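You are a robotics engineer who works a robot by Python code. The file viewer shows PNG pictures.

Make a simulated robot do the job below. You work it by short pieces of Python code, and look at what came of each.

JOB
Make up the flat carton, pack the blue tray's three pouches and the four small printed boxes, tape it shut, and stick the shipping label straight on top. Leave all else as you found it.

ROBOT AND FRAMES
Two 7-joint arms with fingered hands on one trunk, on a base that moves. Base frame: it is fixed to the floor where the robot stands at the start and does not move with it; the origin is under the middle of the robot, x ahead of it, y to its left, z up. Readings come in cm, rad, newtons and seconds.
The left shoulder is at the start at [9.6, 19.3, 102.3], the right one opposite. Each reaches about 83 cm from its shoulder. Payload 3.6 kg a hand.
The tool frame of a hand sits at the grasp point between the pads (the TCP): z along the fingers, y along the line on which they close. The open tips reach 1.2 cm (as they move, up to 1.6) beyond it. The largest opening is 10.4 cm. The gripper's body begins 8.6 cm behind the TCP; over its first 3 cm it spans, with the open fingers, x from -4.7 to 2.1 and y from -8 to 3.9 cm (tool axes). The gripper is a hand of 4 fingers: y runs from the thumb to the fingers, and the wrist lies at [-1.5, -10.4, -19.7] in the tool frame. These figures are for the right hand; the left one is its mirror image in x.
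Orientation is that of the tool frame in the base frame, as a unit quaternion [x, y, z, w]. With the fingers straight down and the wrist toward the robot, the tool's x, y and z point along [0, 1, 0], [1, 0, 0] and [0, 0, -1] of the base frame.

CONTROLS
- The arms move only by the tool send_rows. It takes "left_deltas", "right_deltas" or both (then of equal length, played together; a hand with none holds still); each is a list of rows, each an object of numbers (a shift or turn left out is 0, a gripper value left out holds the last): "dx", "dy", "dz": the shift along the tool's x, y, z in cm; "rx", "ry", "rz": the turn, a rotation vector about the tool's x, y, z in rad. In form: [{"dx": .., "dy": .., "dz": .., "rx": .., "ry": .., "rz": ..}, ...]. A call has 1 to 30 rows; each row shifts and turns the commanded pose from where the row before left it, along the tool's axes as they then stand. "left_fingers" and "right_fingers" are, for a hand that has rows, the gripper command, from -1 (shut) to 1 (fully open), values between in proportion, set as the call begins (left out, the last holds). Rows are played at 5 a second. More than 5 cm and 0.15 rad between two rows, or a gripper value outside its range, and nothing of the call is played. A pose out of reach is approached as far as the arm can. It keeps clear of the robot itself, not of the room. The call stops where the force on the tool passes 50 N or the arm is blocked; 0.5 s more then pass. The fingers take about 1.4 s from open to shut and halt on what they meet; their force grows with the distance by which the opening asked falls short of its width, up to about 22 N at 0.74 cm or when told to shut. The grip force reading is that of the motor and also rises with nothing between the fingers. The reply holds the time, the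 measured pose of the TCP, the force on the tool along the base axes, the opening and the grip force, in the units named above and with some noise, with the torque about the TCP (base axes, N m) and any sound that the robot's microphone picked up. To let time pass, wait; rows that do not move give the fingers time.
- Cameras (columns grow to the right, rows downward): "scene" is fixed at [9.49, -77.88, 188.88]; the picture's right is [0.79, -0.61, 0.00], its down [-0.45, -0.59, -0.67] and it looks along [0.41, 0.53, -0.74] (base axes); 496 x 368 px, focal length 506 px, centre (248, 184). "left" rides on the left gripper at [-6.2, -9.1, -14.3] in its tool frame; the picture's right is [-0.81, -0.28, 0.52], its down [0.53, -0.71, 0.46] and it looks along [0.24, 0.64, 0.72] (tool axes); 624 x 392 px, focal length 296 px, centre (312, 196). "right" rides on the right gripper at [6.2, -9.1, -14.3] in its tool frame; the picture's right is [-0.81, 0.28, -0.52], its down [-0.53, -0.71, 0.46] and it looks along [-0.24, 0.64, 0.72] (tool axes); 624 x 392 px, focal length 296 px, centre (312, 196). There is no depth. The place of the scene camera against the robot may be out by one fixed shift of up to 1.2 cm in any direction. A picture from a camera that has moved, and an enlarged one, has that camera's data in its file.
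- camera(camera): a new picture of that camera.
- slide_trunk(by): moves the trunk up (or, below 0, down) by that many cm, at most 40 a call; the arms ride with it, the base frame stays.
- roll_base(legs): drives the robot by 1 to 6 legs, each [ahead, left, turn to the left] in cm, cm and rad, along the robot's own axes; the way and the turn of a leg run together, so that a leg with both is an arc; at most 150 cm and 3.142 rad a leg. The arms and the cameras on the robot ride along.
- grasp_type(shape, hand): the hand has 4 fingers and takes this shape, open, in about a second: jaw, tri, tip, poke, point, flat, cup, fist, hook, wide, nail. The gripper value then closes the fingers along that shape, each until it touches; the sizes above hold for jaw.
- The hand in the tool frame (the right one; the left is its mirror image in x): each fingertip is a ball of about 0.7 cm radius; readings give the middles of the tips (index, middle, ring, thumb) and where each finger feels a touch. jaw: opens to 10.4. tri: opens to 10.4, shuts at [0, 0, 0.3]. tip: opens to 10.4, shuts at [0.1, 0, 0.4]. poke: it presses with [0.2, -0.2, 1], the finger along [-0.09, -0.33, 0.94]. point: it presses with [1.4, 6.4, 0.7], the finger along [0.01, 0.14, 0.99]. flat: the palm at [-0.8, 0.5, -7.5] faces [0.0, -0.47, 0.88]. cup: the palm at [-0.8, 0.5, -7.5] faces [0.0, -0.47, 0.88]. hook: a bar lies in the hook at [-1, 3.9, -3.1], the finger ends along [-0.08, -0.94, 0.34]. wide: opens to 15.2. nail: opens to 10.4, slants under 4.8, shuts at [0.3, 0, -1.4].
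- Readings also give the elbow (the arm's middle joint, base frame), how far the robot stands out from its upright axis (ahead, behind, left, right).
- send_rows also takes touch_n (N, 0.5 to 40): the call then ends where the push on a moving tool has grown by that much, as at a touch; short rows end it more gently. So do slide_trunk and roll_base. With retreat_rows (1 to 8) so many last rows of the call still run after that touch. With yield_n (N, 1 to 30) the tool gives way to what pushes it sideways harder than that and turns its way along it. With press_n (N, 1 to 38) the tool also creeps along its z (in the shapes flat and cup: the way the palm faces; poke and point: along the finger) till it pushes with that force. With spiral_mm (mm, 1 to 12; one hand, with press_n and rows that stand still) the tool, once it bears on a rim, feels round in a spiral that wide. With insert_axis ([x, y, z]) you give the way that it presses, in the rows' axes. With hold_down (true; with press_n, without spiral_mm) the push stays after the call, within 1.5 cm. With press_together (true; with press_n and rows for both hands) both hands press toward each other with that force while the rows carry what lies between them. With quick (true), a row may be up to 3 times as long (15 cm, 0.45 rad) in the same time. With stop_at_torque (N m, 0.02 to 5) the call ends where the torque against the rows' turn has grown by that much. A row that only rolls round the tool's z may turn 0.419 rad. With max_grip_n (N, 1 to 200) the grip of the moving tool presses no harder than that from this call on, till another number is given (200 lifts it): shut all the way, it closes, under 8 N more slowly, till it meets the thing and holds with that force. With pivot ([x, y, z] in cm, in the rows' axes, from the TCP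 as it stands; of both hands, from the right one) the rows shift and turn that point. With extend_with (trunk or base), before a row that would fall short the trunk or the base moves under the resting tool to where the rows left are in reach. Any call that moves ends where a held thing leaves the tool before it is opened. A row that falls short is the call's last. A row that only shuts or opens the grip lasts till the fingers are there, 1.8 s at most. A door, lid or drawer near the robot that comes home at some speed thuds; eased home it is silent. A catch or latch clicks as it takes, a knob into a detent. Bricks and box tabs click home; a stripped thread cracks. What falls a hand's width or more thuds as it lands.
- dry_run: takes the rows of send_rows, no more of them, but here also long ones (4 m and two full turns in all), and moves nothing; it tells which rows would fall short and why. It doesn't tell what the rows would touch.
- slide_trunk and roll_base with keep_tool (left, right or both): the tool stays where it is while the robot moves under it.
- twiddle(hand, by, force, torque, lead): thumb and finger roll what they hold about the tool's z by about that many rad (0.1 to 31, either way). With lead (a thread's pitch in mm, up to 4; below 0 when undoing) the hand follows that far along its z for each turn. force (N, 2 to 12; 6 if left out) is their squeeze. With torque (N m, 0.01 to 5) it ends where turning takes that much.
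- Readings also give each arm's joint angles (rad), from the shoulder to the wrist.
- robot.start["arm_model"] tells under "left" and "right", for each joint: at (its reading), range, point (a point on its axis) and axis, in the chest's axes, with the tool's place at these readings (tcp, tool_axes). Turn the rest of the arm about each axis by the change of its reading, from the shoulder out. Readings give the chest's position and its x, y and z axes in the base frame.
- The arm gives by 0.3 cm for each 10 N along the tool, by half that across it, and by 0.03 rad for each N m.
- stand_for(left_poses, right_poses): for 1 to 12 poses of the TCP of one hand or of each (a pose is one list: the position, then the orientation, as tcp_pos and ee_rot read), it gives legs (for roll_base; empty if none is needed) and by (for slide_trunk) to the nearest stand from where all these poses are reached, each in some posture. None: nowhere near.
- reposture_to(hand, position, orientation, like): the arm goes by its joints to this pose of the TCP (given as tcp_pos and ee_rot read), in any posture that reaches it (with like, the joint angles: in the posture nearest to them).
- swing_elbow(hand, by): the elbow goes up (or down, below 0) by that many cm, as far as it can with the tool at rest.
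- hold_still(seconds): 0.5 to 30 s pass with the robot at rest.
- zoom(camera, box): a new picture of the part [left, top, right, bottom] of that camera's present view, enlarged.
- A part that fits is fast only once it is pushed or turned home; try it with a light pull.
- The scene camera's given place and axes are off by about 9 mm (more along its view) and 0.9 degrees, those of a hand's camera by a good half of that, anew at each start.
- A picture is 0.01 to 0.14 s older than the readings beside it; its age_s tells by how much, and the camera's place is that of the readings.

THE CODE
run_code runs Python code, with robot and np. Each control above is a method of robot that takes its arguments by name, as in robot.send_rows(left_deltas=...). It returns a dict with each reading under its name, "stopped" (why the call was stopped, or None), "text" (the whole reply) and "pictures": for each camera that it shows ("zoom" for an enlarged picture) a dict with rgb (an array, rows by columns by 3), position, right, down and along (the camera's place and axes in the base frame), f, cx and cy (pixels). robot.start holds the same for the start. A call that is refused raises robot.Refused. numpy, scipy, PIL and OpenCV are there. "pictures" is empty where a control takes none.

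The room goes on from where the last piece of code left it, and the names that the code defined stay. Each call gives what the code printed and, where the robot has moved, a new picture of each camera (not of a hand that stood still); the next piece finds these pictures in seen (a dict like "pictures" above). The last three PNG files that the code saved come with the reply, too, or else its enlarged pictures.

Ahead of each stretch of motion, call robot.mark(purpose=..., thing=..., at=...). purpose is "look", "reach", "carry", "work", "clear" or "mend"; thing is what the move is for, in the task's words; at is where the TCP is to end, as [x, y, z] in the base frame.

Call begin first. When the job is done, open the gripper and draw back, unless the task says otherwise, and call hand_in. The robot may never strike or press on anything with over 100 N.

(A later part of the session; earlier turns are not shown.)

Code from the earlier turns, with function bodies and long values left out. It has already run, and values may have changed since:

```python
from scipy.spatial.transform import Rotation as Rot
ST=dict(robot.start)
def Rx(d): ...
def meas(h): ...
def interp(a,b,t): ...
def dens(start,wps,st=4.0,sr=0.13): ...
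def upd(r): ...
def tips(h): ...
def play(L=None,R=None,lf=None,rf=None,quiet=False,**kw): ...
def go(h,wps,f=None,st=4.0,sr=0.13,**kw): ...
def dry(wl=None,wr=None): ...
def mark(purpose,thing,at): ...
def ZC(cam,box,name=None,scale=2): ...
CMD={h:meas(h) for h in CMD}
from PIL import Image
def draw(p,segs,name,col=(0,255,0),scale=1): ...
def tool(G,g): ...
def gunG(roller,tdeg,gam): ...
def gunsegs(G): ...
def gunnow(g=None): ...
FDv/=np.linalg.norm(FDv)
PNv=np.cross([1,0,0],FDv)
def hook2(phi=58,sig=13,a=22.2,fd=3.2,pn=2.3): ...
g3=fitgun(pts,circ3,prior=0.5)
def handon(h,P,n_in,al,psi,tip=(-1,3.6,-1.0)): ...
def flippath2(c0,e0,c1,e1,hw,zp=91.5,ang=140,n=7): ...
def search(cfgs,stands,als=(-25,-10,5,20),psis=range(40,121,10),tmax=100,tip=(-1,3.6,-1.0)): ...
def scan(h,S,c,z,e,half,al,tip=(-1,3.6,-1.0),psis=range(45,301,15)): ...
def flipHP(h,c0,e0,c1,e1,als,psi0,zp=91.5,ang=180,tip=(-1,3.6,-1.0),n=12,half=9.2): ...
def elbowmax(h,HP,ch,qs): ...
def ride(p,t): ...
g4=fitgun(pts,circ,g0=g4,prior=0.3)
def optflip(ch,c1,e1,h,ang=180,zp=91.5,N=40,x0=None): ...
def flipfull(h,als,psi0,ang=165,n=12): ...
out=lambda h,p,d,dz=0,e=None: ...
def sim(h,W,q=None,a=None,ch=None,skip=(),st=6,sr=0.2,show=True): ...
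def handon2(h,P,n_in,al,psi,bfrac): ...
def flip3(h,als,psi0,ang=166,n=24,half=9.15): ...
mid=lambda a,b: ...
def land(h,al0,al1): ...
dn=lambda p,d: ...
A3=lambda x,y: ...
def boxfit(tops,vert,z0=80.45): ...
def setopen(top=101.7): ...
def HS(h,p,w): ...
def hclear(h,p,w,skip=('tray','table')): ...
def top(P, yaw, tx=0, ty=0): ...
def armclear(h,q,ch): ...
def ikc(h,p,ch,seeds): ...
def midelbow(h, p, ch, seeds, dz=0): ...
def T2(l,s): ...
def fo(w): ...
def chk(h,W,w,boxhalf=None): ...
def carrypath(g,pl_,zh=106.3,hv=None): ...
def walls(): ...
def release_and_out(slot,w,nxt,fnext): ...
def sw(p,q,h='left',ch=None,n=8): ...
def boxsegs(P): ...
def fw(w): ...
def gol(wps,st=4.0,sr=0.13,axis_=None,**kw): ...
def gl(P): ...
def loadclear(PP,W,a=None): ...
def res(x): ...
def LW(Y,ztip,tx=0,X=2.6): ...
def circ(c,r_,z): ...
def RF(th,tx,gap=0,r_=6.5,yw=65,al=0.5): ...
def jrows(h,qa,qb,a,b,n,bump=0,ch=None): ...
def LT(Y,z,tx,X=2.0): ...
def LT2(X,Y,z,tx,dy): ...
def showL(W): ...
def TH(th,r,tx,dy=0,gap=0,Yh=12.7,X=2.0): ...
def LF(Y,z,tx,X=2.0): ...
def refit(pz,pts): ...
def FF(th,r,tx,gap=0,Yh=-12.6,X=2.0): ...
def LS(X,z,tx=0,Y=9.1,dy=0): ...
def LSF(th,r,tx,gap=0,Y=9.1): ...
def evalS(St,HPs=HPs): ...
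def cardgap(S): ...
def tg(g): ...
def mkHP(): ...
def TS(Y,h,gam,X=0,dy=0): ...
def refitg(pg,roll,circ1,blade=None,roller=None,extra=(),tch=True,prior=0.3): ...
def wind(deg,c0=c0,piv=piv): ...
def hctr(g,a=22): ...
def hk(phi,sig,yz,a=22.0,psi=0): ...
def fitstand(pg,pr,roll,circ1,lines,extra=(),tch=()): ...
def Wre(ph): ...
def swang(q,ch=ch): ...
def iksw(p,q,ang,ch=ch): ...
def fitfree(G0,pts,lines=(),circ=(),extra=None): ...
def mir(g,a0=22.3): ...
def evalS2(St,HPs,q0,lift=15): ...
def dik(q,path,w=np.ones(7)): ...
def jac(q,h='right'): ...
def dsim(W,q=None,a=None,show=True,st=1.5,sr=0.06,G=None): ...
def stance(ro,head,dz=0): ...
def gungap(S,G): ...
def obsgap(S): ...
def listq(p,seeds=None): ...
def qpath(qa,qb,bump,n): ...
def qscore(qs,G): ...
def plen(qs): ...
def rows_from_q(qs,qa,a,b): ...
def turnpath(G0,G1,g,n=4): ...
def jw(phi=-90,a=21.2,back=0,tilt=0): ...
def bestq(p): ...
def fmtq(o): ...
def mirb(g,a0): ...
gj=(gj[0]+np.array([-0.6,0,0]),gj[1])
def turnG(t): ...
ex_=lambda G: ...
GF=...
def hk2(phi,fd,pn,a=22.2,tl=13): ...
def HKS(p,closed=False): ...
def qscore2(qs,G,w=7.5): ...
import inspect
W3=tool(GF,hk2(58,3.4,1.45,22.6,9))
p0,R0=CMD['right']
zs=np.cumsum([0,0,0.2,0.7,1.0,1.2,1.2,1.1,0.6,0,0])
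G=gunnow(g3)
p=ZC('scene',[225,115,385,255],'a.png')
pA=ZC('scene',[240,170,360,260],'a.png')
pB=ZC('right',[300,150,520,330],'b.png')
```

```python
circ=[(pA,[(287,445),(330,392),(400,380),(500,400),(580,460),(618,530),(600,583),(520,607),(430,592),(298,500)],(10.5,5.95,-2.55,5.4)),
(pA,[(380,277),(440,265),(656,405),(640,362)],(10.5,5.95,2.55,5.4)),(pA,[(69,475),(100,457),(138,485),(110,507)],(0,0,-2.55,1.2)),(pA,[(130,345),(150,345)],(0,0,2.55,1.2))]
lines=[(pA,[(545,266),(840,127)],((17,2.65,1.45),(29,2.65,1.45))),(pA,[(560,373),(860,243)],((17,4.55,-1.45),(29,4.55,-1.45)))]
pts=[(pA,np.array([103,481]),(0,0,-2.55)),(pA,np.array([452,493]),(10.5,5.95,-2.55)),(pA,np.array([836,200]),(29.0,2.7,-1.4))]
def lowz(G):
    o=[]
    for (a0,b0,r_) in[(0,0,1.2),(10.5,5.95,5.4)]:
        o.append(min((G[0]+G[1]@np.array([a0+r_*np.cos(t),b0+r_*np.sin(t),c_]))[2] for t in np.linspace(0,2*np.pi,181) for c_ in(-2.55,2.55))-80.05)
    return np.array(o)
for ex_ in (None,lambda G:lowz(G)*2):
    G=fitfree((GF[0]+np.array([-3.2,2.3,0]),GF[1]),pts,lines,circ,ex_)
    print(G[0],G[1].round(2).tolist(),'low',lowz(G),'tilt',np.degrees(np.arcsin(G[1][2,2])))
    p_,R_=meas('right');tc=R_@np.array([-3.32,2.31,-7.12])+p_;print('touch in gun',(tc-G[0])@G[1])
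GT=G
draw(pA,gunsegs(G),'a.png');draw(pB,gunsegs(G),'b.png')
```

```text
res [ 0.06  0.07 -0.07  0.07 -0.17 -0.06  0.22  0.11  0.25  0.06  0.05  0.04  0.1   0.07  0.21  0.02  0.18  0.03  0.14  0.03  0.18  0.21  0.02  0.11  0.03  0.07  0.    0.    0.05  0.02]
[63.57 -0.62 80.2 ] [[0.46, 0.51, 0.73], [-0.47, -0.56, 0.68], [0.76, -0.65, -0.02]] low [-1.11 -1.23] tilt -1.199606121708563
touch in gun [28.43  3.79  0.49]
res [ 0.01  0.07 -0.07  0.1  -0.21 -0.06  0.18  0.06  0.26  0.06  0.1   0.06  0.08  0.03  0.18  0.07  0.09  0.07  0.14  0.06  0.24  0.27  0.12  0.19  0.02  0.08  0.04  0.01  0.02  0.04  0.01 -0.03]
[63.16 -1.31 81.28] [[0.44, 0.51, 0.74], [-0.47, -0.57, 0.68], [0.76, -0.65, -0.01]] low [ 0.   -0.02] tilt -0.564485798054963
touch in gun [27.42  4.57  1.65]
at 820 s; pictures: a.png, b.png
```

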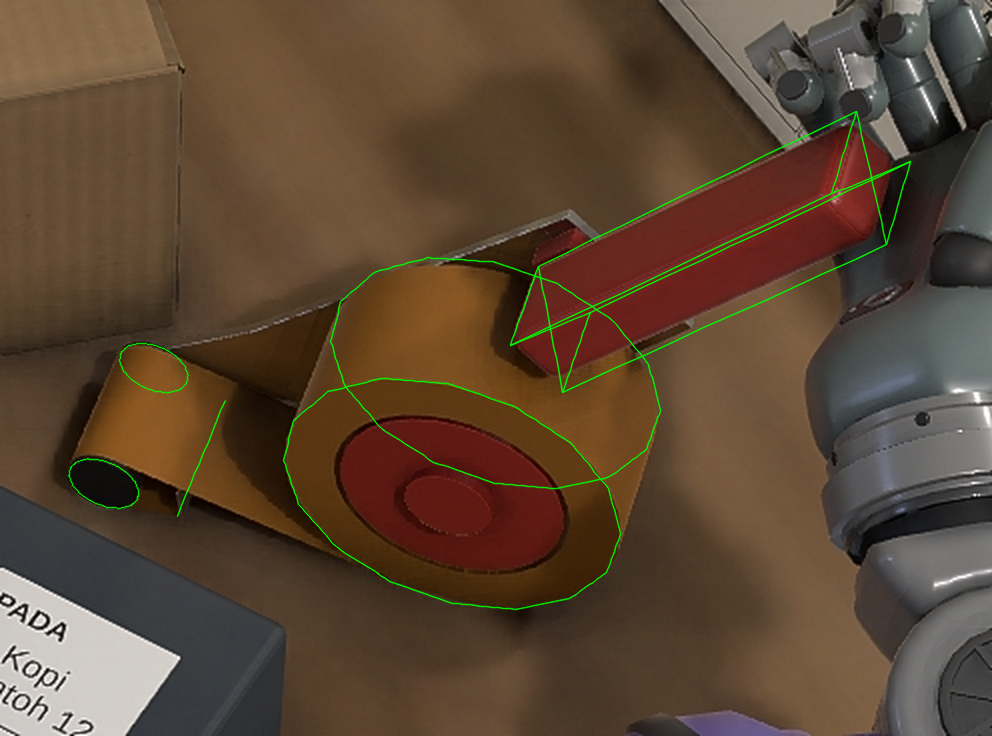

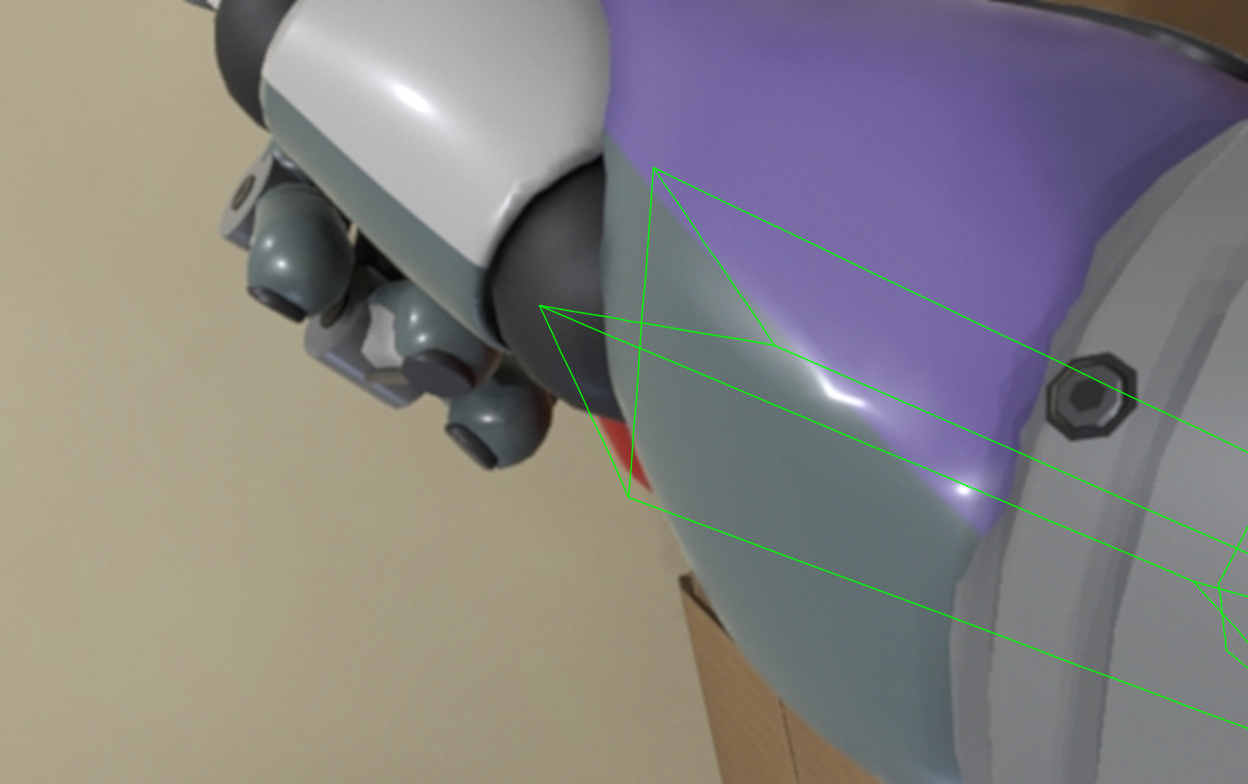

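```python
GF=gunG((63.16,-1.31,81.27),np.degrees(np.arctan2(-GT[1][1,1],-GT[1][0,1])),130.3);print(GF)
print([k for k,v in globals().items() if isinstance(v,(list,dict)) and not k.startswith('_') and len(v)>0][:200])
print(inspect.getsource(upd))
for k in ['g1','g2','g3','g4','g0']:
    if k in globals(): 
        g=globals()[k]
        try: print(k,hctr(g) if 'hctr' in globals() else '',g[1].round(2).tolist())
        except Exception as e: print(k,e)
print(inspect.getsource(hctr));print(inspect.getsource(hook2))
```

```text
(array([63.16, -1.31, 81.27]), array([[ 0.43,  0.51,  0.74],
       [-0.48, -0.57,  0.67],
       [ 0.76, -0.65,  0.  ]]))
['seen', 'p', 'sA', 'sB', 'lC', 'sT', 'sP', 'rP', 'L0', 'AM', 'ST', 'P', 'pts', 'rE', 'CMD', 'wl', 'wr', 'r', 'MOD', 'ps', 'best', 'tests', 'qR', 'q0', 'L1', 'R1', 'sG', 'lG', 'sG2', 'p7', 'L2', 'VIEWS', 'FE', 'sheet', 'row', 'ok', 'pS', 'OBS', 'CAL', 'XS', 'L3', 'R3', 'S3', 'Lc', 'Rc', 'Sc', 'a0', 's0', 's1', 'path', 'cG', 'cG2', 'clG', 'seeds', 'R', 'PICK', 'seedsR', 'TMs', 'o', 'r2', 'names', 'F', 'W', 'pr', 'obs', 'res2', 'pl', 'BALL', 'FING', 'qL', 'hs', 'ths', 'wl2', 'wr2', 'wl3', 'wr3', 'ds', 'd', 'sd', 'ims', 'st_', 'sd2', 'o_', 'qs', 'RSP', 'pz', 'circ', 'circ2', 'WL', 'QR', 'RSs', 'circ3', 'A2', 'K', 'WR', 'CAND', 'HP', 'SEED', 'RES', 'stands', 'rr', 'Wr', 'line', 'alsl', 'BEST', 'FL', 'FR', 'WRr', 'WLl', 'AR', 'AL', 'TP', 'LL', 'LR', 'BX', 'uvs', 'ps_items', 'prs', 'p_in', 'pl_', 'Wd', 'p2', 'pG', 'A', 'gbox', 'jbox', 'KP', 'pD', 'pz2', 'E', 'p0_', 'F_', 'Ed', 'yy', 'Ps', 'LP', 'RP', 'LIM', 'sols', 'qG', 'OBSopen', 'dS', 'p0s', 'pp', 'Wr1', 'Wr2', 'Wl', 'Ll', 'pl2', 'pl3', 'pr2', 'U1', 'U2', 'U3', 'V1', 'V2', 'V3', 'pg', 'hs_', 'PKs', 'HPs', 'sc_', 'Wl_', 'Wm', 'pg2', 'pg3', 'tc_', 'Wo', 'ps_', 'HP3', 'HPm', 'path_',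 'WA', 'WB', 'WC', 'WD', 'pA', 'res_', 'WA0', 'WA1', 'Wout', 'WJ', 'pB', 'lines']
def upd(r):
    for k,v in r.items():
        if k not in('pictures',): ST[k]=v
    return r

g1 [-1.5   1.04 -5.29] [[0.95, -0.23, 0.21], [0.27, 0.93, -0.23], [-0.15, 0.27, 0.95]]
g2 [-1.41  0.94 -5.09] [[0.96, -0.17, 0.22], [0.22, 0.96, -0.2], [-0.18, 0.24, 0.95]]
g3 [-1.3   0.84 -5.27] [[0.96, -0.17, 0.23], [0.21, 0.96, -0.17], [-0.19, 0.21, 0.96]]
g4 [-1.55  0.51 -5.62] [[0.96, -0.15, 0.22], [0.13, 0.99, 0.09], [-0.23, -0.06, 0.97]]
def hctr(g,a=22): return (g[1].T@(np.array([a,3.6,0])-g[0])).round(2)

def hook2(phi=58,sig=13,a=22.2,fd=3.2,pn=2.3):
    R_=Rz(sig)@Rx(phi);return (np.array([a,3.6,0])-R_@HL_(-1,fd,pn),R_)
at 820 s; pictures: none, as the robot has not moved
```

```python
def ing(T,G): return (G[1].T@(T[0]-G[0]),G[1].T@T[1])
gn=ing(meas('right'),GF);print(gn, 'handle ctr at a=27',hctr(gn,27.4))
c_=hctr(gn,27.4);print('fd,pn',(c_-[0,0.5,-7.5])@FDv,(c_-[0,0.5,-7.5])@PNv)
MCP=np.array([-1,3.56,-6.9])
def crot(g,deg,dp=(0,0,0)):
    R_=g[1]@Rx(-deg);return (g[0]+g[1]@MCP-R_@MCP+np.array(dp),R_)
gA=hk2(58,3.3,1.95,22.5,9)
print('after 48',crot(gA,48),hctr(crot(gA,48)))
WA=[tool(GF,hk2(58,1.2,1.9,28,9)),tool(GF,hk2(58,2.0,2.3,26,9)),tool(GF,hk2(58,2.3,2.3,23.5,9)),tool(GF,hk2(58,2.6,2.15,22.5,9)),tool(GF,gA)]
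for p in dens(CMD['right'],WA,1.0,0.05): print(p[0].round(1),gungap(HKS(p),GF),'card',cardgap(HKS(p)))
q=dsim(WA+[tool(GF,crot(gA,d)) for d in(13,26,39,48)])
for d in(13,26,39,48): print(d,cardgap(HKS(tool(GF,crot(gA,d)))),gungap(HKS(tool(GF,crot(gA,d)))[15:],GF))
```

```text
(array([31.55, -2.46,  3.18]), array([[ 0.98, -0.2 ,  0.06],
       [ 0.13,  0.37, -0.92],
       [ 0.16,  0.91,  0.39]])) handle ctr at a=27 [-3.77  0.16 -7.06]
fd,pn -0.09261790842877012 0.54828999903179
after 48 (array([23.78,  1.91,  5.67]), array([[ 0.99, -0.15,  0.03],
       [ 0.16,  0.97, -0.17],
       [ 0.  ,  0.17,  0.98]])) [-1.49  0.93 -5.92]
[ 77.9 -13.1 106.5] (-0.3, 0, 27) card 14.4
[ 77.7 -13.2 106.1] (-0.1, 0, 27) card 14.4
[ 77.6 -13.3 105.6] (0.1, 0, 27) card 14.4
[ 77.4 -13.4 105.1] (0.3, 0, 27) card 14.4
[ 77.2 -13.5 104.6] (0.5, 0, 27) card 14.4
[ 76.7 -13.5 104. ] (0.6, 0, 27) card 14.5
[ 76.3 -13.4 103.4] (0.7, 0, 27) card 14.7
[ 75.9 -13.3 102.8] (0.8, 0, 16) card 14.8
[ 75.4 -13.  102.2] (0.7, 0, 16) card 14.9
[ 75.  -12.6 101.5] (0.6, 0, 17) card 15.0
[ 74.5 -12.3 100.9] (0.6, 0, 17) card 15.1
[ 74.2 -12.1 100.6] (0.6, 0, 17) card 15.3
[ 73.8 -11.9 100.3] (0.4, 1, 11) card 15.4
[ 73.2 -12.3 100.5] (0.1, 0, 4) card 16.1
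   [ 77. -14. 105.] [ 0.7  0.4  0.4  1.5  2.  -0.9  0.9] e0.0 m0.78 (5.9, 'printer') (11.9, 'table', 17) elb [ 38. -32.  90.]
   [ 76. -13. 103.] [ 0.7  0.4  0.4  1.5  2.  -0.9  0.9] e0.0 m0.79 (5.1, 'printer') (10.2, 'table', 17) elb [ 37. -32.  90.]
   [ 75. -12. 101.] [ 0.6  0.3  0.4  1.5  2.  -0.9  0.9] e0.0 m0.75 (4.1, 'printer') (8.1, 'table', 17) elb [ 36. -31.  89.]
   [ 74. -12. 100.] [ 0.6  0.3  0.4  1.5  2.  -0.9  0.8] e0.0 m0.73 (3.6, 'printer') (7.4, 'table', 17) elb [ 35. -31.  88.]
   [ 73. -12. 100.] [ 0.6  0.3  0.5  1.5  2.  -0.9  0.9] e0.0 m0.73 (3.9, 'printer') (7.7, 'printer', 16) elb [ 34. -31.  88.]
   [ 75. -11. 100.] [ 0.5  0.4  0.3  1.7  1.7 -0.6  1.2] e0.0 m0.74 (4.0, 'printer') (7.4, 'printer', 16) elb [ 33. -35.  89.]
   [ 76. -11. 100.] [ 0.5  0.5  0.2  1.9  1.  -0.5  1.9] e0.0 m0.66 (5.2, 'printer') (7.2, 'printer', 17) elb [ 34. -36.  90.]
   [ 78. -10.  99.] [ 0.6  0.3  0.3  1.9  0.6 -0.8  2.2] e0.0 m0.58 (3.3, 'label') (7.6, 'printer', 17) elb [ 34. -31.  88.]
   [ 79. -10.  98.] [ 0.7  0.3  0.3  2.   0.3 -1.   2.3] e0.0 m0.55 (2.3, 'label') (8.6, 'printer', 16) elb [ 35. -28.  88.]
13 15.4 (0.2, 0, 2)
26 14.7 (-0.1, 0, 12)
39 14.3 (-0.7, 0, 1)
48 13.8 (-1.1, 0, 1)
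at 820 s; pictures: none, as the robot has not moved
```

```python
mark('mend','tape gun',WA[-1][0])
FT={-1:np.array(ST['right_fingertips'])}
mid=interp(CMD['right'],WA[0],0.35)
r=play(R=[CMD['right'],interp(CMD['right'],WA[0],0.15),mid,mid],rf=0,quiet=True);FT[0]=np.array(ST['right_fingertips']);print(FT[0],ST['right_finger_gap'],ST.get('right_touch'))
ps_=[mid]+dens(mid,WA[:4],0.9,0.05)
r=play(R=ps_,rf=1);FT[1]=np.array(ST['right_fingertips']);print(FT[1])
pA=ZC('scene',[240,170,360,260],'a.png');draw(pA,gunsegs(GF),'a.png')
```

```text
[[ 0.68  1.04 -3.27]
 [-1.07  1.31 -2.92]
 [-2.67  0.78 -3.38]
 [ 4.91  4.95 -4.09]] 1.98 [None, None, [-3.32, 2.31, -7.12], None]
t 824.8 stopped: None
  right p [ 73.8  -12.02 100.34] err [-0.03 -0.1   0.06] 0.3deg F [-0.08 -0.12 -0.2 ] M [-0.   -0.04  0.01] gap 3.99 grip 0.0 
      q [ 0.61  0.34  0.43  1.51  2.04 -0.87  0.83] elbow [ 34.91 -31.23  88.24]
  > left_still pressing with: 16
  > left_touch: [[-0.99, 4.0, 1.21], -, -, [-0.38, -4.22, 1.09]]
  > right joints allow a turn about the tool's z of: [1.745, -1.745]
  > stops so far: 1
[[ 0.8   3.27 -1.58]
 [-1.02  3.75 -1.  ]
 [-2.92  3.08 -1.6 ]
 [ 4.91  4.95 -4.09]]
at 825 s; pictures: scene, right, a.png
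```

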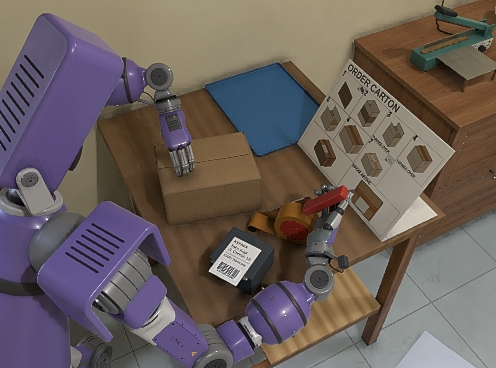

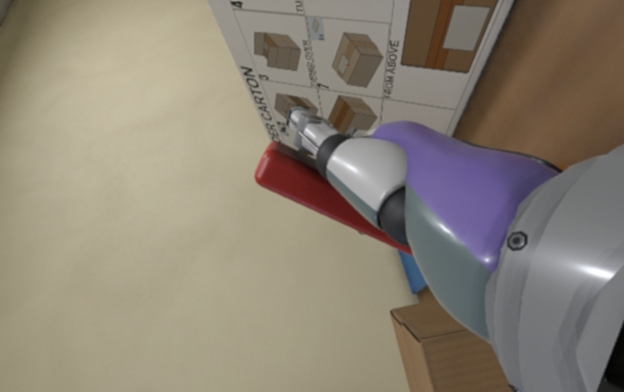

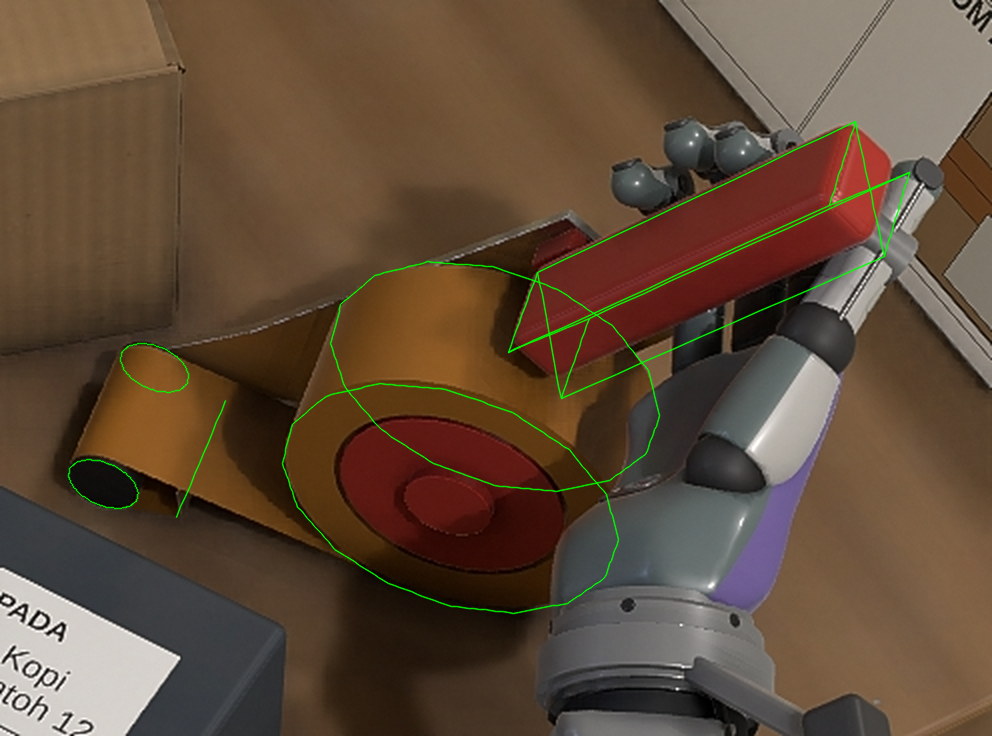

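```python
gA=hk2(58,3.45,1.9,22.6,10.5)
W=[tool(GF,hk2(58,2.7,1.95,22.6,10.5)),tool(GF,gA)]
print([gungap(HKS(w),GF) for w in W])
r=go('right',W,st=0.4,sr=0.03)
print(ST['right_fingertips']);print(((tips('right')-GF[0])@GF[1]).round(2))
pA=ZC('scene',[240,170,360,260],'a.png');draw(pA,gunsegs(GF),'a.png')
pB=ZC('right',[230,80,450,280],'b.png');draw(pB,gunsegs(GF),'b.png')
```

```text
[(0.3, 0, 11), (-0.0, 0, 4)]
t 825.9 stopped: None
  right p [ 73.33 -12.43 100.75] err [0.14 0.03 0.09] 0.2deg F [ 0.86 -0.26 -1.  ] M [ 0.01 -0.02  0.01] gap 3.99 grip 0.2 
      q [ 0.58  0.34  0.44  1.55  2.04 -0.85  0.88] elbow [ 34.26 -31.64  88.17]
  > left_still pressing with: 16
  > left_touch: [[-0.94, 4.02, 1.21], [0.62, 3.58, 1.22], -, [-0.4, -4.31, 1.12]]
  > right_touch: [-, -, [-3.31, 4.82, -4.69], -]
  > right joints allow a turn about the tool's z of: [1.745, -1.745]
  > stops so far: 1
[[0.8, 3.27, -1.58], [-1.02, 3.75, -1.0], [-2.92, 3.08, -1.6], [4.91, 4.95, -4.09]]
[[24.84  2.07  2.03]
 [23.1   1.51  2.75]
 [21.2   1.31  1.87]
 [28.34  5.78  2.11]]
at 826 s; pictures: scene, right, a.png, b.png
```

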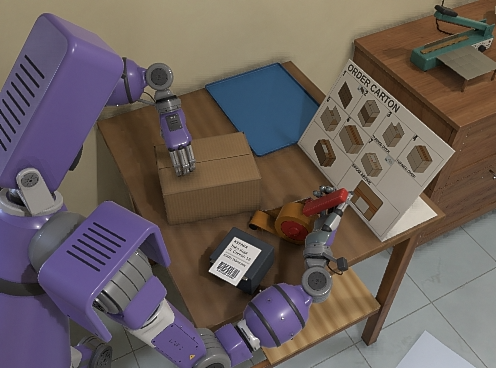

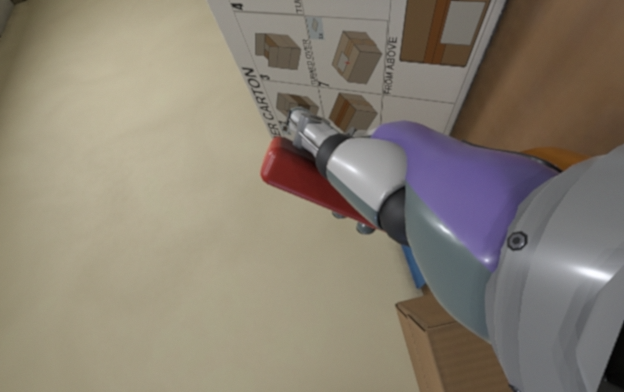

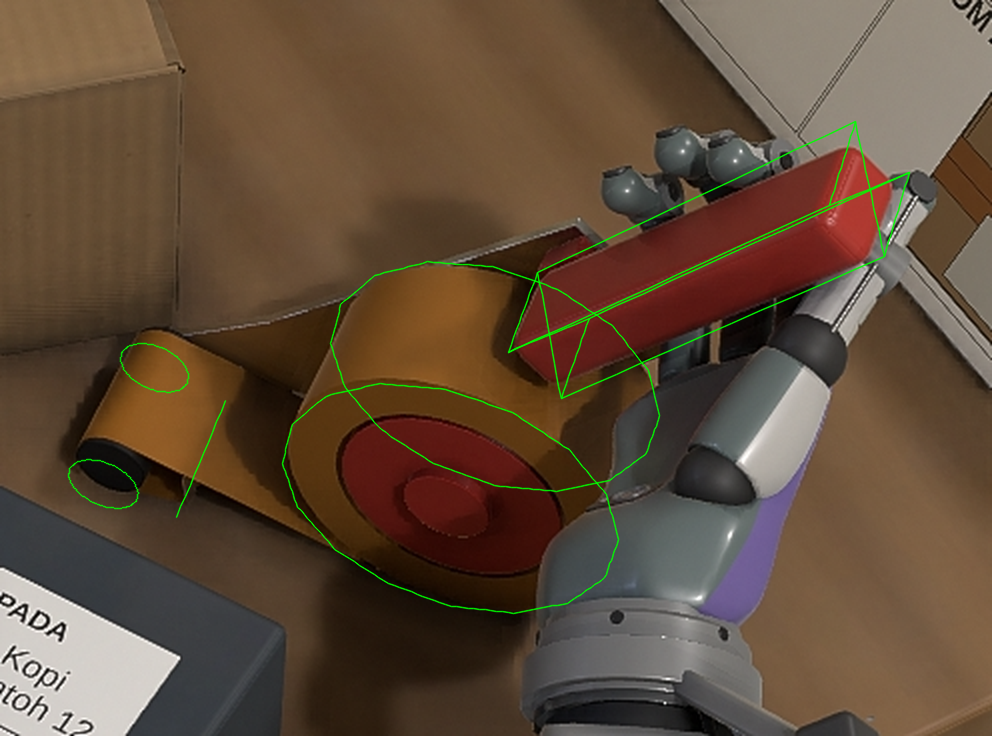

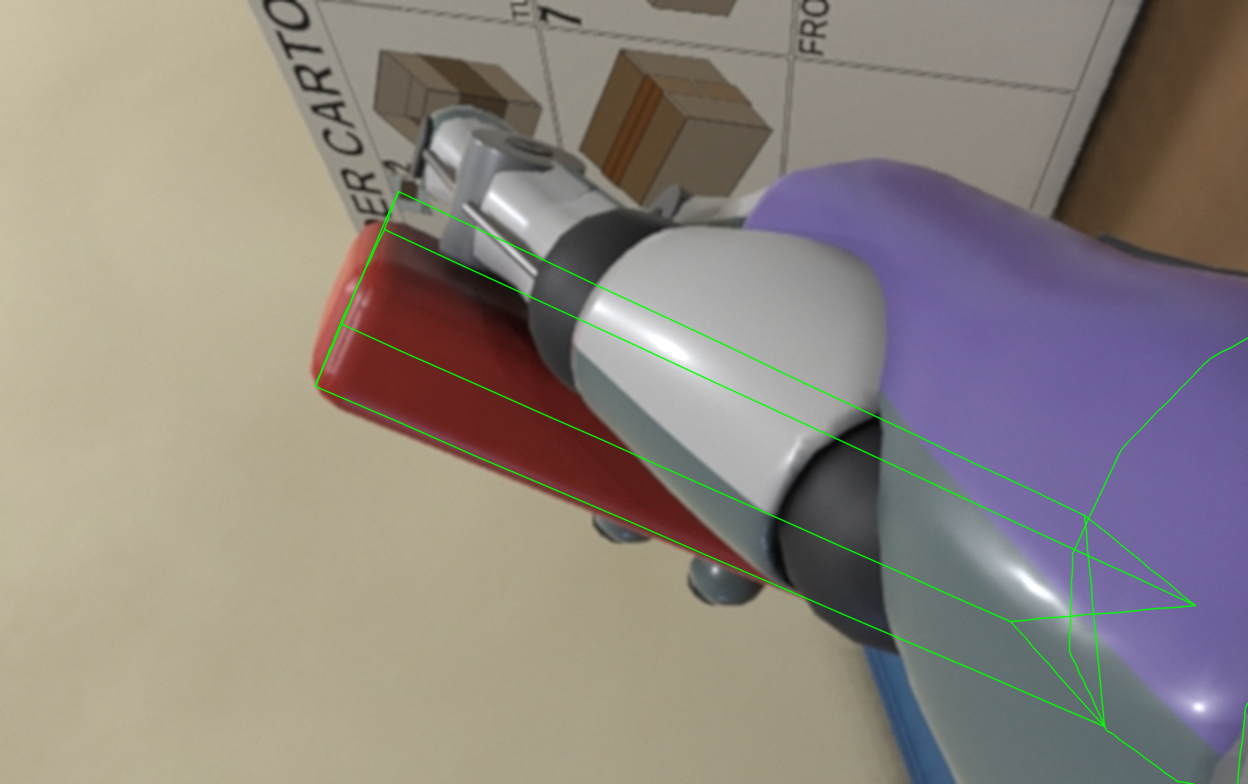

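```python
Image.fromarray(pA['rgb']).save('a.png');Image.fromarray(pB['rgb']).save('b.png')
pC=ZC('scene',[295,180,355,225],'c.png')
```

```text
at 826 s; pictures: a.png, b.png, c.png
```

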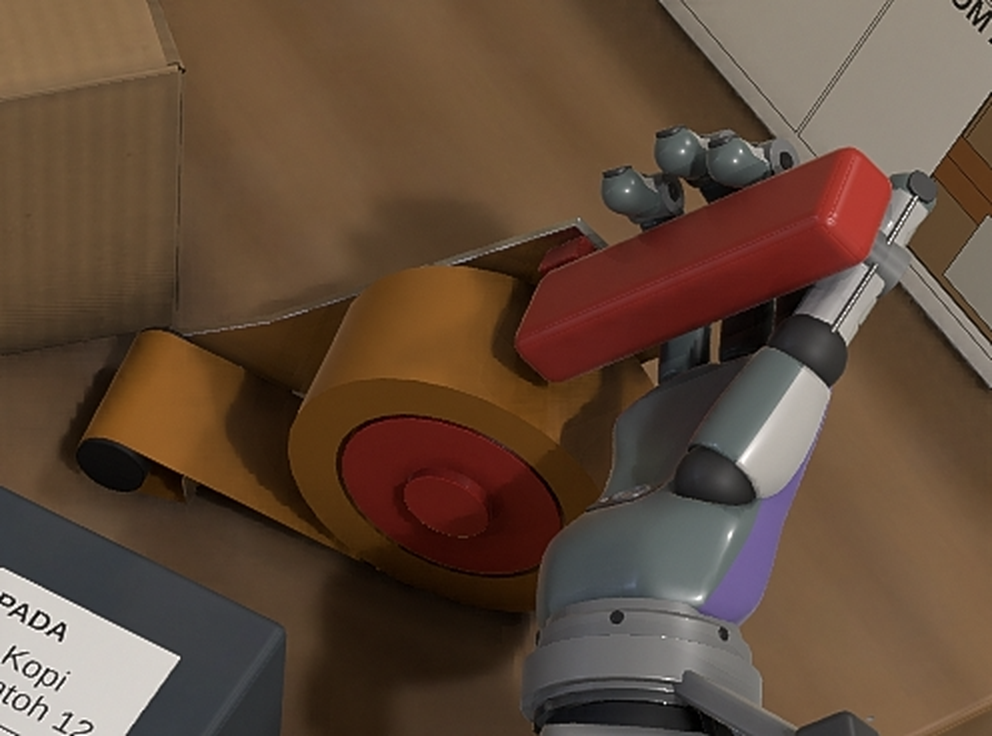

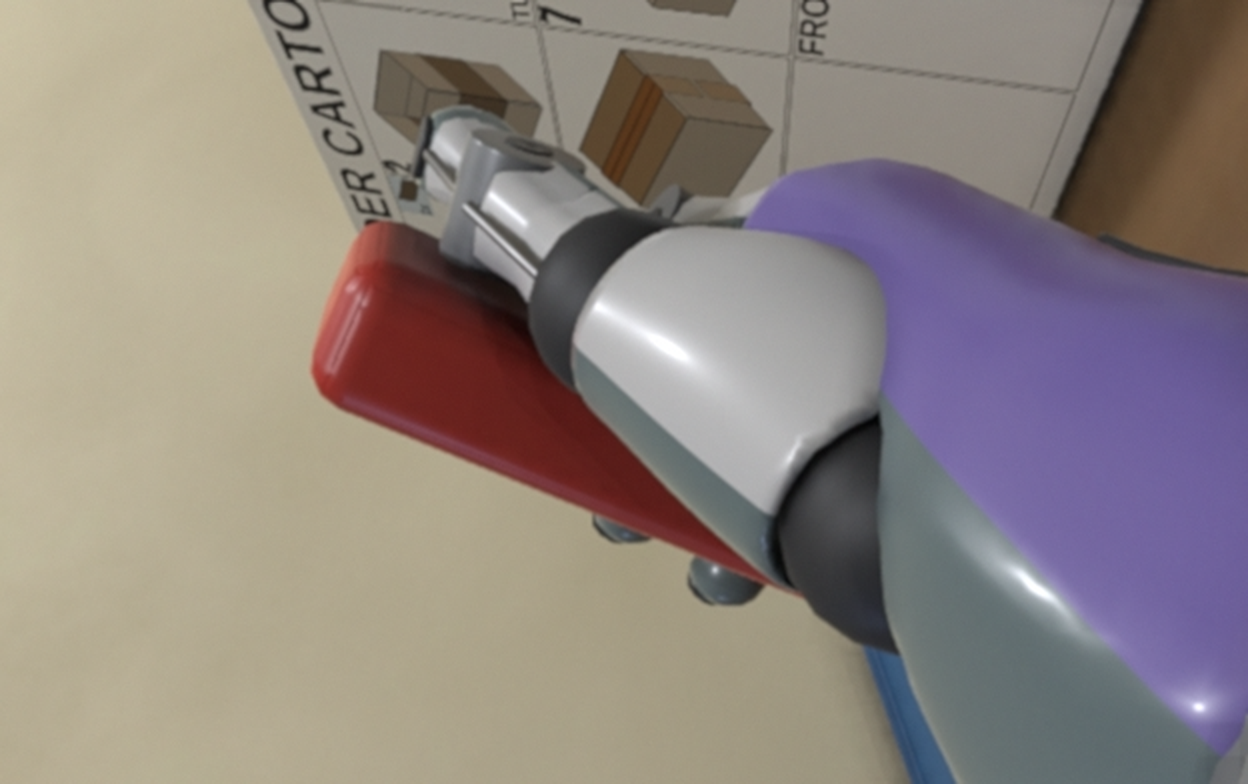

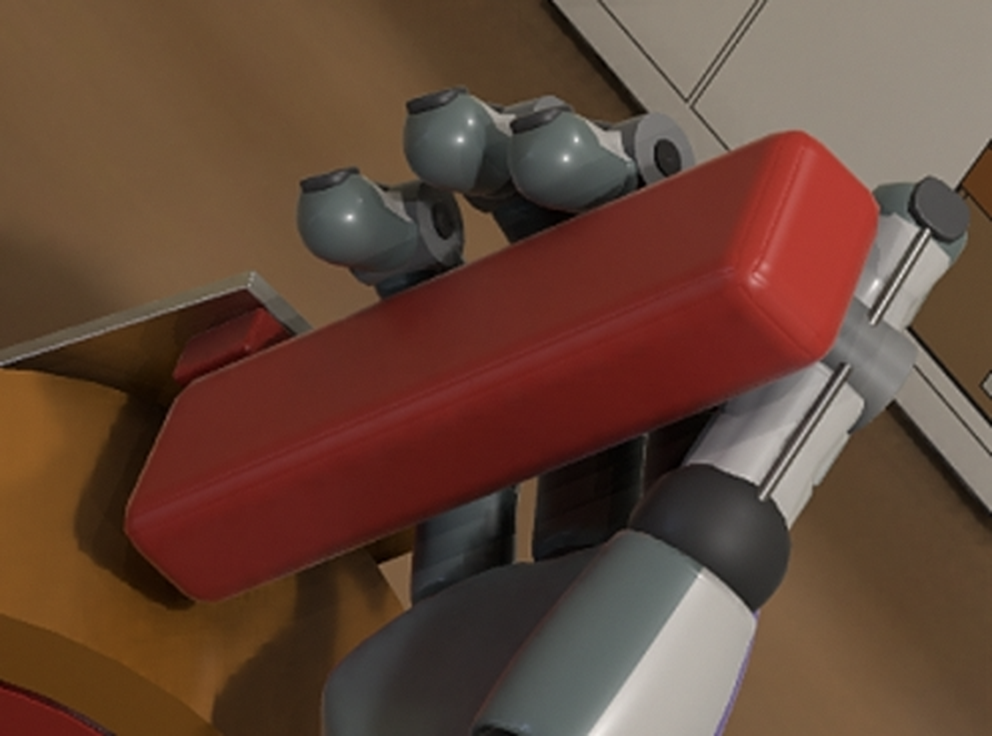

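```python
circ=[(pA,[(290,445),(325,392),(390,378),(480,390),(570,450),(520,611),(430,594),(300,497)],(10.5,5.95,-2.55,5.4)),
(pA,[(375,283),(430,266)],(10.5,5.95,2.55,5.4)),(pA,[(77,455),(100,438),(148,472),(120,491)],(0,0,-2.55,1.2))]
lines=[(pA,[(545,277),(835,152)],((17,2.65,1.45),(29,2.65,1.45))),(pA,[(560,381),(860,264)],((17,4.55,-1.45),(29,4.55,-1.45))),
(pB,[(340,406),(770,585)],((17,2.57,-1.4),(29,2.57,-1.4))),(pB,[(395,223),(440,240)],((17,4.65,1.3),(29,4.65,1.3)))]
pts=[(pA,np.array([111,464]),(0,0,-2.55)),(pA,np.array([451,496]),(10.5,5.95,-2.55)),(pA,np.array([833,215]),(29.0,2.7,-1.4))]
def ex2(G):
    l=lowz(G);return [2*l.min()]
for ex_ in (None,ex2):
    G=fitfree(GF,pts,lines,circ,ex_)
    print(G[0],G[1].round(2).tolist(),'low',lowz(G),'tilt',np.degrees(np.arcsin(G[1][2,2])))
    p_,R_=meas('right');tc=R_@np.array([-3.31,4.82,-4.69])+p_;print('touch in gun',(tc-G[0])@G[1]);print(((tips('right')-G[0])@G[1]).round(2))
    gn=ing(meas('right'),G);c_=hctr(gn,22.6);print('fd,pn',(c_-[0,0.5,-7.5])@FDv,(c_-[0,0.5,-7.5])@PNv,gn[1].round(2).tolist())
GT=G
draw(pC,gunsegs(G)+[(G[0]+G[1]@np.array([19,1.5,2.55]),G[0]+G[1]@np.array([19,7.5,2.55]))],'a.png');draw(pB,gunsegs(G),'b.png')
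```

```text
res [ 0.05  0.08  0.04  0.01 -0.09 -0.01  0.11 -0.    0.22  0.01 -0.08 -0.06  0.12  0.06  0.05  0.09  0.11  0.07  0.06  0.06  0.04  0.09  0.19  0.29  0.04  0.1   0.06  0.  ]
[63.69 -1.25 81.71] [[0.41, 0.48, 0.78], [-0.5, -0.6, 0.63], [0.76, -0.64, -0.0]] low [0.45 0.44] tilt -0.26650237508681524
touch in gun [19.57  4.74  2.11]
[[24.23  2.08  2.46]
 [22.47  1.48  3.1 ]
 [20.6   1.32  2.15]
 [27.71  5.78  2.82]]
fd,pn 2.873560821251069 2.047717804427867 [[0.98, -0.12, 0.14], [0.18, 0.48, -0.86], [0.04, 0.87, 0.5]]
res [ 0.11  0.08 -0.    0.02 -0.29 -0.02  0.11 -0.06  0.2  -0.07 -0.04  0.04  0.15  0.11  0.06  0.11  0.11  0.11  0.04  0.08  0.06  0.1   0.16  0.27  0.11  0.1   0.02  0.01  0.11]
[63.9  -1.05 81.32] [[0.4, 0.47, 0.78], [-0.5, -0.61, 0.62], [0.77, -0.64, -0.01]] low [0.05 0.13] tilt -0.35940576954630415
touch in gun [19.84  4.65  1.95]
[[24.52  2.02  2.31]
 [22.76  1.41  2.93]
 [20.9   1.25  1.97]
 [27.97  5.76  2.71]]
fd,pn 3.0411551317412244 1.9582072067797156 [[0.98, -0.13, 0.14], [0.19, 0.48, -0.86], [0.04, 0.87, 0.49]]
at 826 s; pictures: a.png, b.png
```

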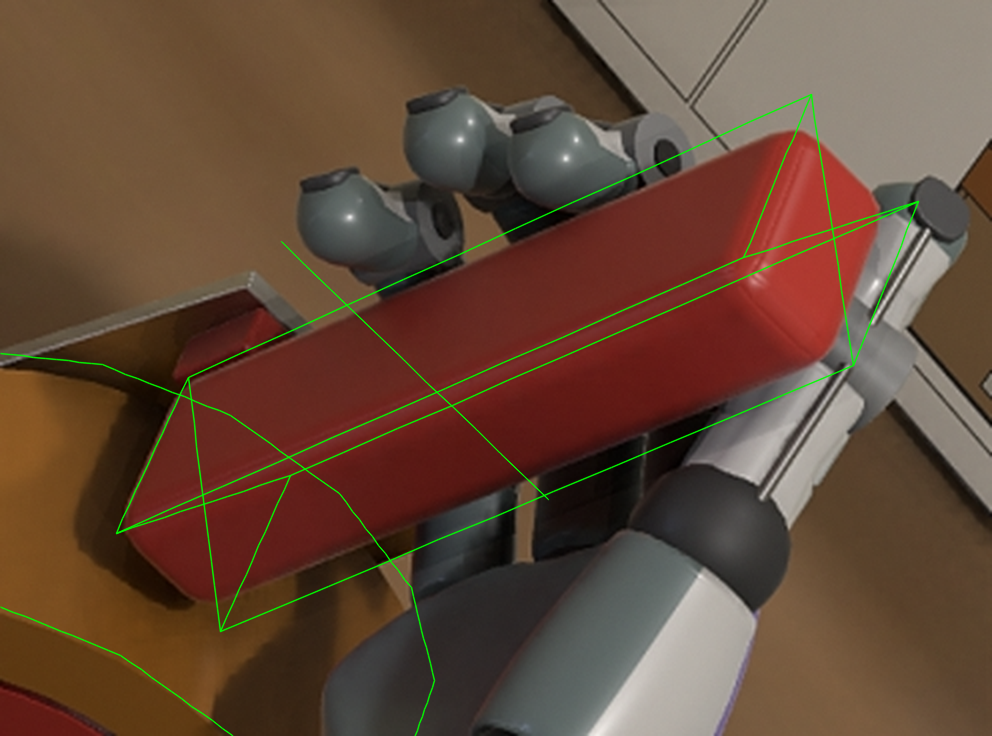

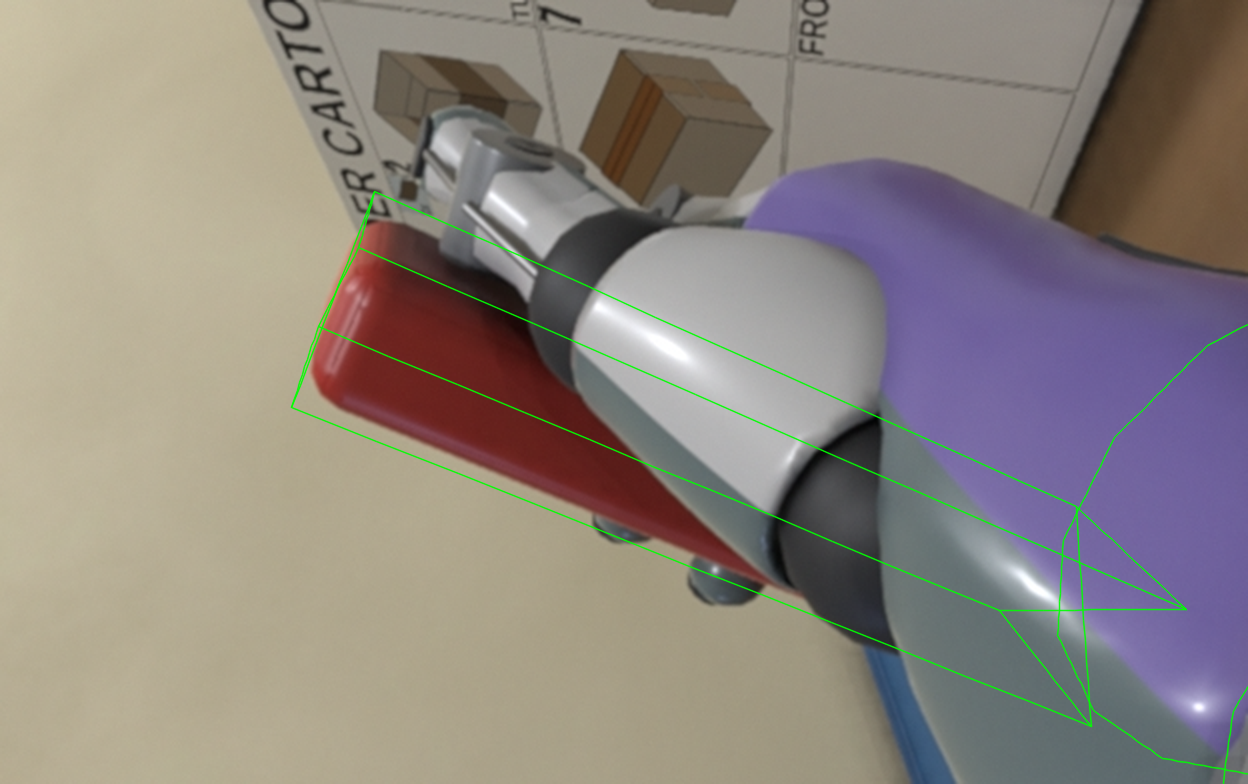

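```python
GF=(GT[0]+GT[1]@np.array([0,0,0.35]),GT[1])
T0=CMD['right']
def crT(deg,dp=(0,0,0)):
    R_=T0[1]@Rx(-deg);return (T0[0]+T0[1]@MCP-R_@MCP+GF[1]@np.array(dp,float),R_)
mark('reach','tape gun',crT(48)[0])
r=play(R=[crT(6),crT(12),crT(12)],rf=0.5)
print(ST['right_fingertips']);print(((tips('right')-GF[0])@GF[1]).round(2))
pC=ZC('scene',[285,170,365,230],'a.png');draw(pC,gunsegs(GF),'a.png')
pB=ZC('right',[230,80,450,280],'b.png');draw(pB,gunsegs(GF),'b.png')
```

```text
t 827.0 stopped: None
  right p [ 74.36 -11.71 100.51] err [-0.14 -0.18  0.09] 0.2deg F [-0.22  0.67  0.2 ] M [ 0.17 -0.02 -0.03] gap 2.99 grip 4.4 
      q [ 0.49  0.44  0.33  1.72  1.79 -0.55  1.2 ] elbow [ 33.41 -34.92  89.06]
  > left_still pressing with: 16
  > left_touch: [[-0.88, 3.91, 1.04], [0.75, 3.61, 1.26], -, [-0.38, -4.29, 1.03]]
  > right_touch: [[0.7, 2.04, -2.57], -, [-2.82, 2.83, -2.93], [2.83, 0.58, -6.21]]
  > right joints allow a turn about the tool's z of: [2.094, -2.094]
  > stops so far: 1
[[0.67, 2.16, -2.09], [-0.97, 2.02, -2.11], [-2.74, 1.75, -2.42], [5.05, 4.8, -4.12]]
[[24.33  2.23  1.38]
 [22.74  1.84  1.19]
 [21.01  1.55  0.71]
 [27.95  6.29  2.21]]
at 827 s; pictures: scene, right, a.png, b.png
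```

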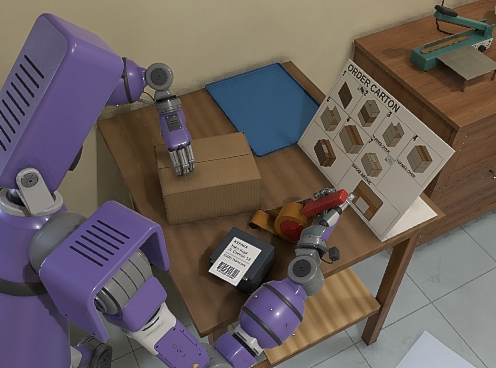

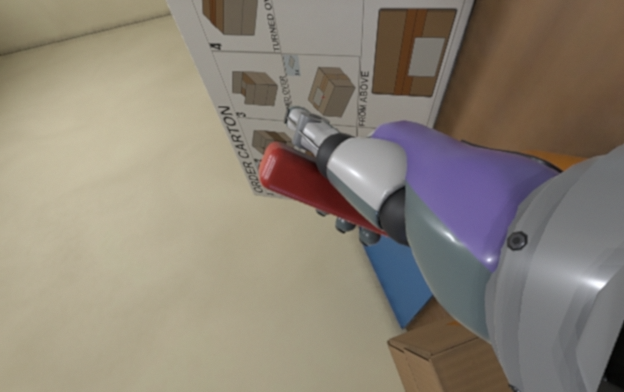

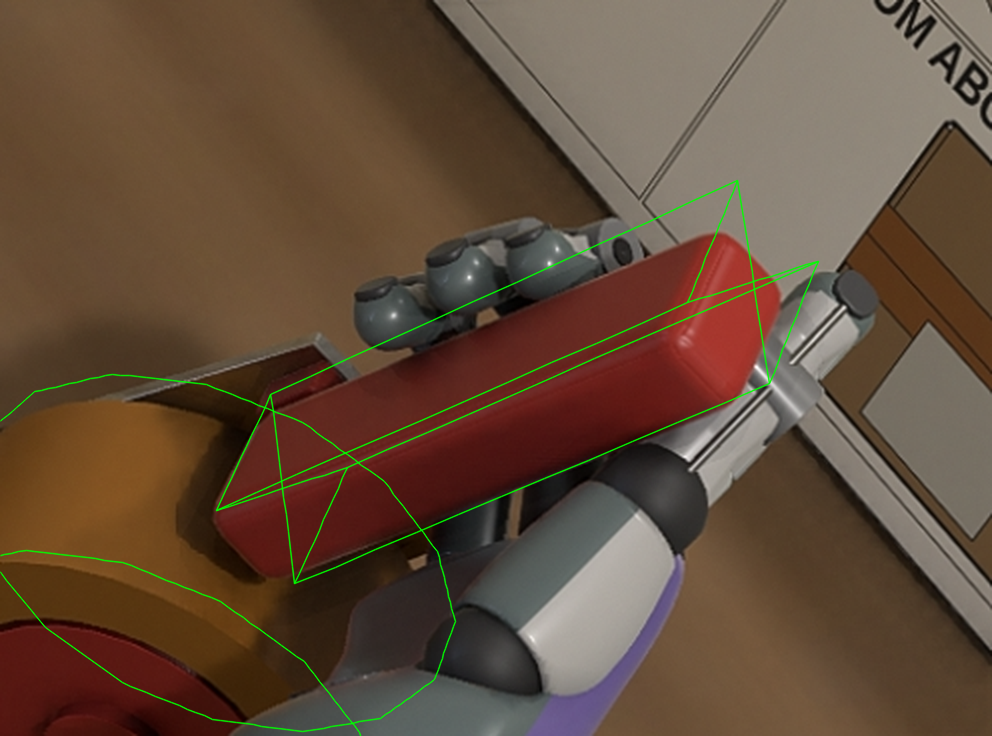

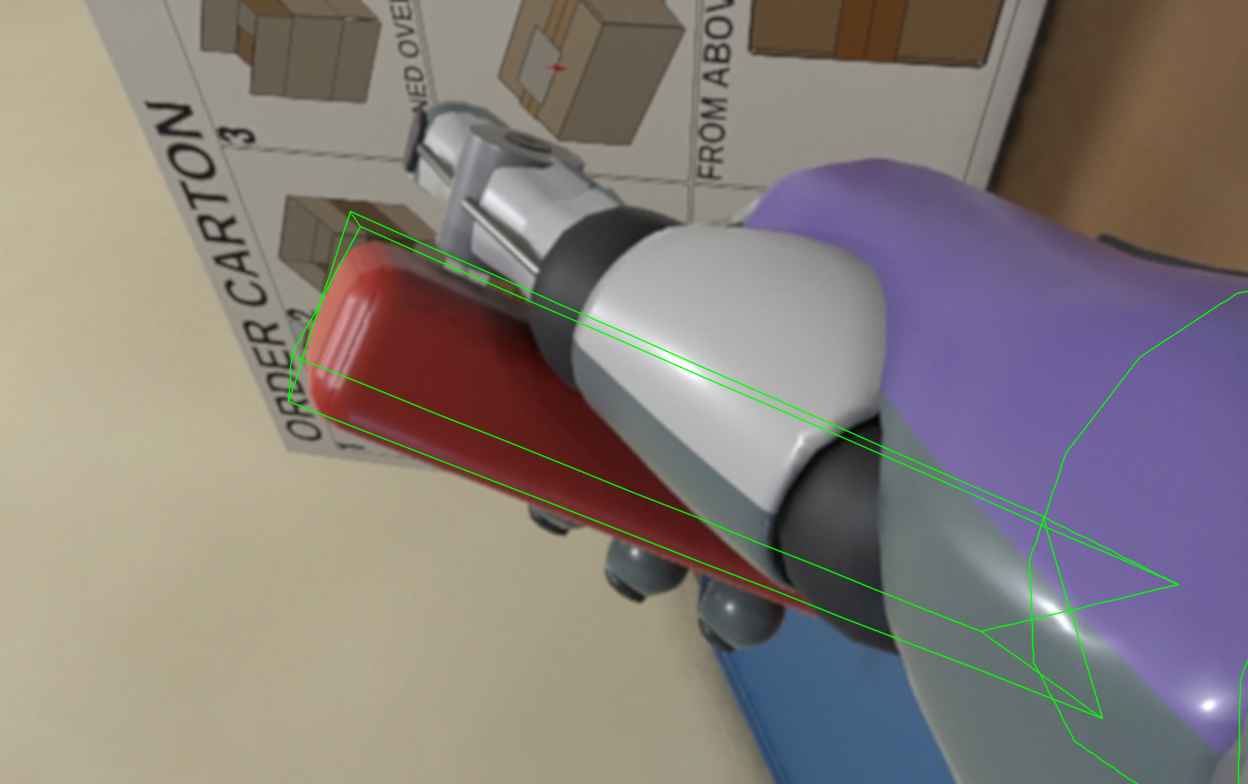

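```python
def ginterp(ga,gb,t,a=22.5):
    Ra,Rb=ga[1],gb[1];R_=Ra@Rot.from_rotvec(t*Rot.from_matrix(Ra.T@Rb).as_rotvec()).as_matrix()
    hc=np.array([a,3.6,0]);ca=Ra.T@(hc-ga[0]);cb=Rb.T@(hc-gb[0]);c=ca+(cb-ca)*t+np.array([0,-0.05,0.15])*4*t*(1-t)
    return (hc-R_@c,R_)
gc=ing(CMD['right'],GF);print(hctr(gc,22.5),hctr(g3,22.5))
g3s=(g3[0]+np.array([hctr(g3,22.5)[0]-hctr(gc,22.5)[0],0,0]),g3[1])
WS=[tool(GF,ginterp(gc,g3s,t)) for t in(1/3,2/3,1)]
q=dsim(WS+[(WS[-1][0]+[0,0,6],WS[-1][1])])
for w in WS: print(cardgap(HKS(w,True)),gungap(HKS(w,True)[15:],GF))
print(dry(None,WS)['text'] if False else '')
```

```text
[-0.85  2.1  -4.35] [-0.82  0.75 -5.15]
   [ 76. -11. 100.] [ 0.5  0.5  0.2  1.9  1.1 -0.4  1.9] e0.0 m0.66 (4.6, 'printer') (6.0, 'printer', 17) elb [ 33. -36.  89.]
   [ 77. -11.  99.] [ 0.6  0.2  0.4  1.9  0.5 -0.7  2.2] e0.0 m0.57 (1.3, 'label') (5.9, 'printer', 17) elb [ 32. -27.  87.]
   [ 79. -12.  99.] [ 0.7 -0.   0.4  2.   0.1 -0.8  2.2] e0.0 m0.37 (0.2, 'label') (6.3, 'printer', 17) elb [ 32. -20.  87.]
   [ 79. -12. 105.] [ 0.8 -0.   0.4  2.1  0.1 -1.   2.3] e0.0 m0.38 (0.8, 'label') (8.8, 'printer', 16) elb [ 35. -19.  88.]
16.1 (0.1, 0, 12)
16.0 (-0.2, 0, 12)
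16.1 (-0.6, 0, 12)
at 827 s; pictures: none, as the robot has not moved
```

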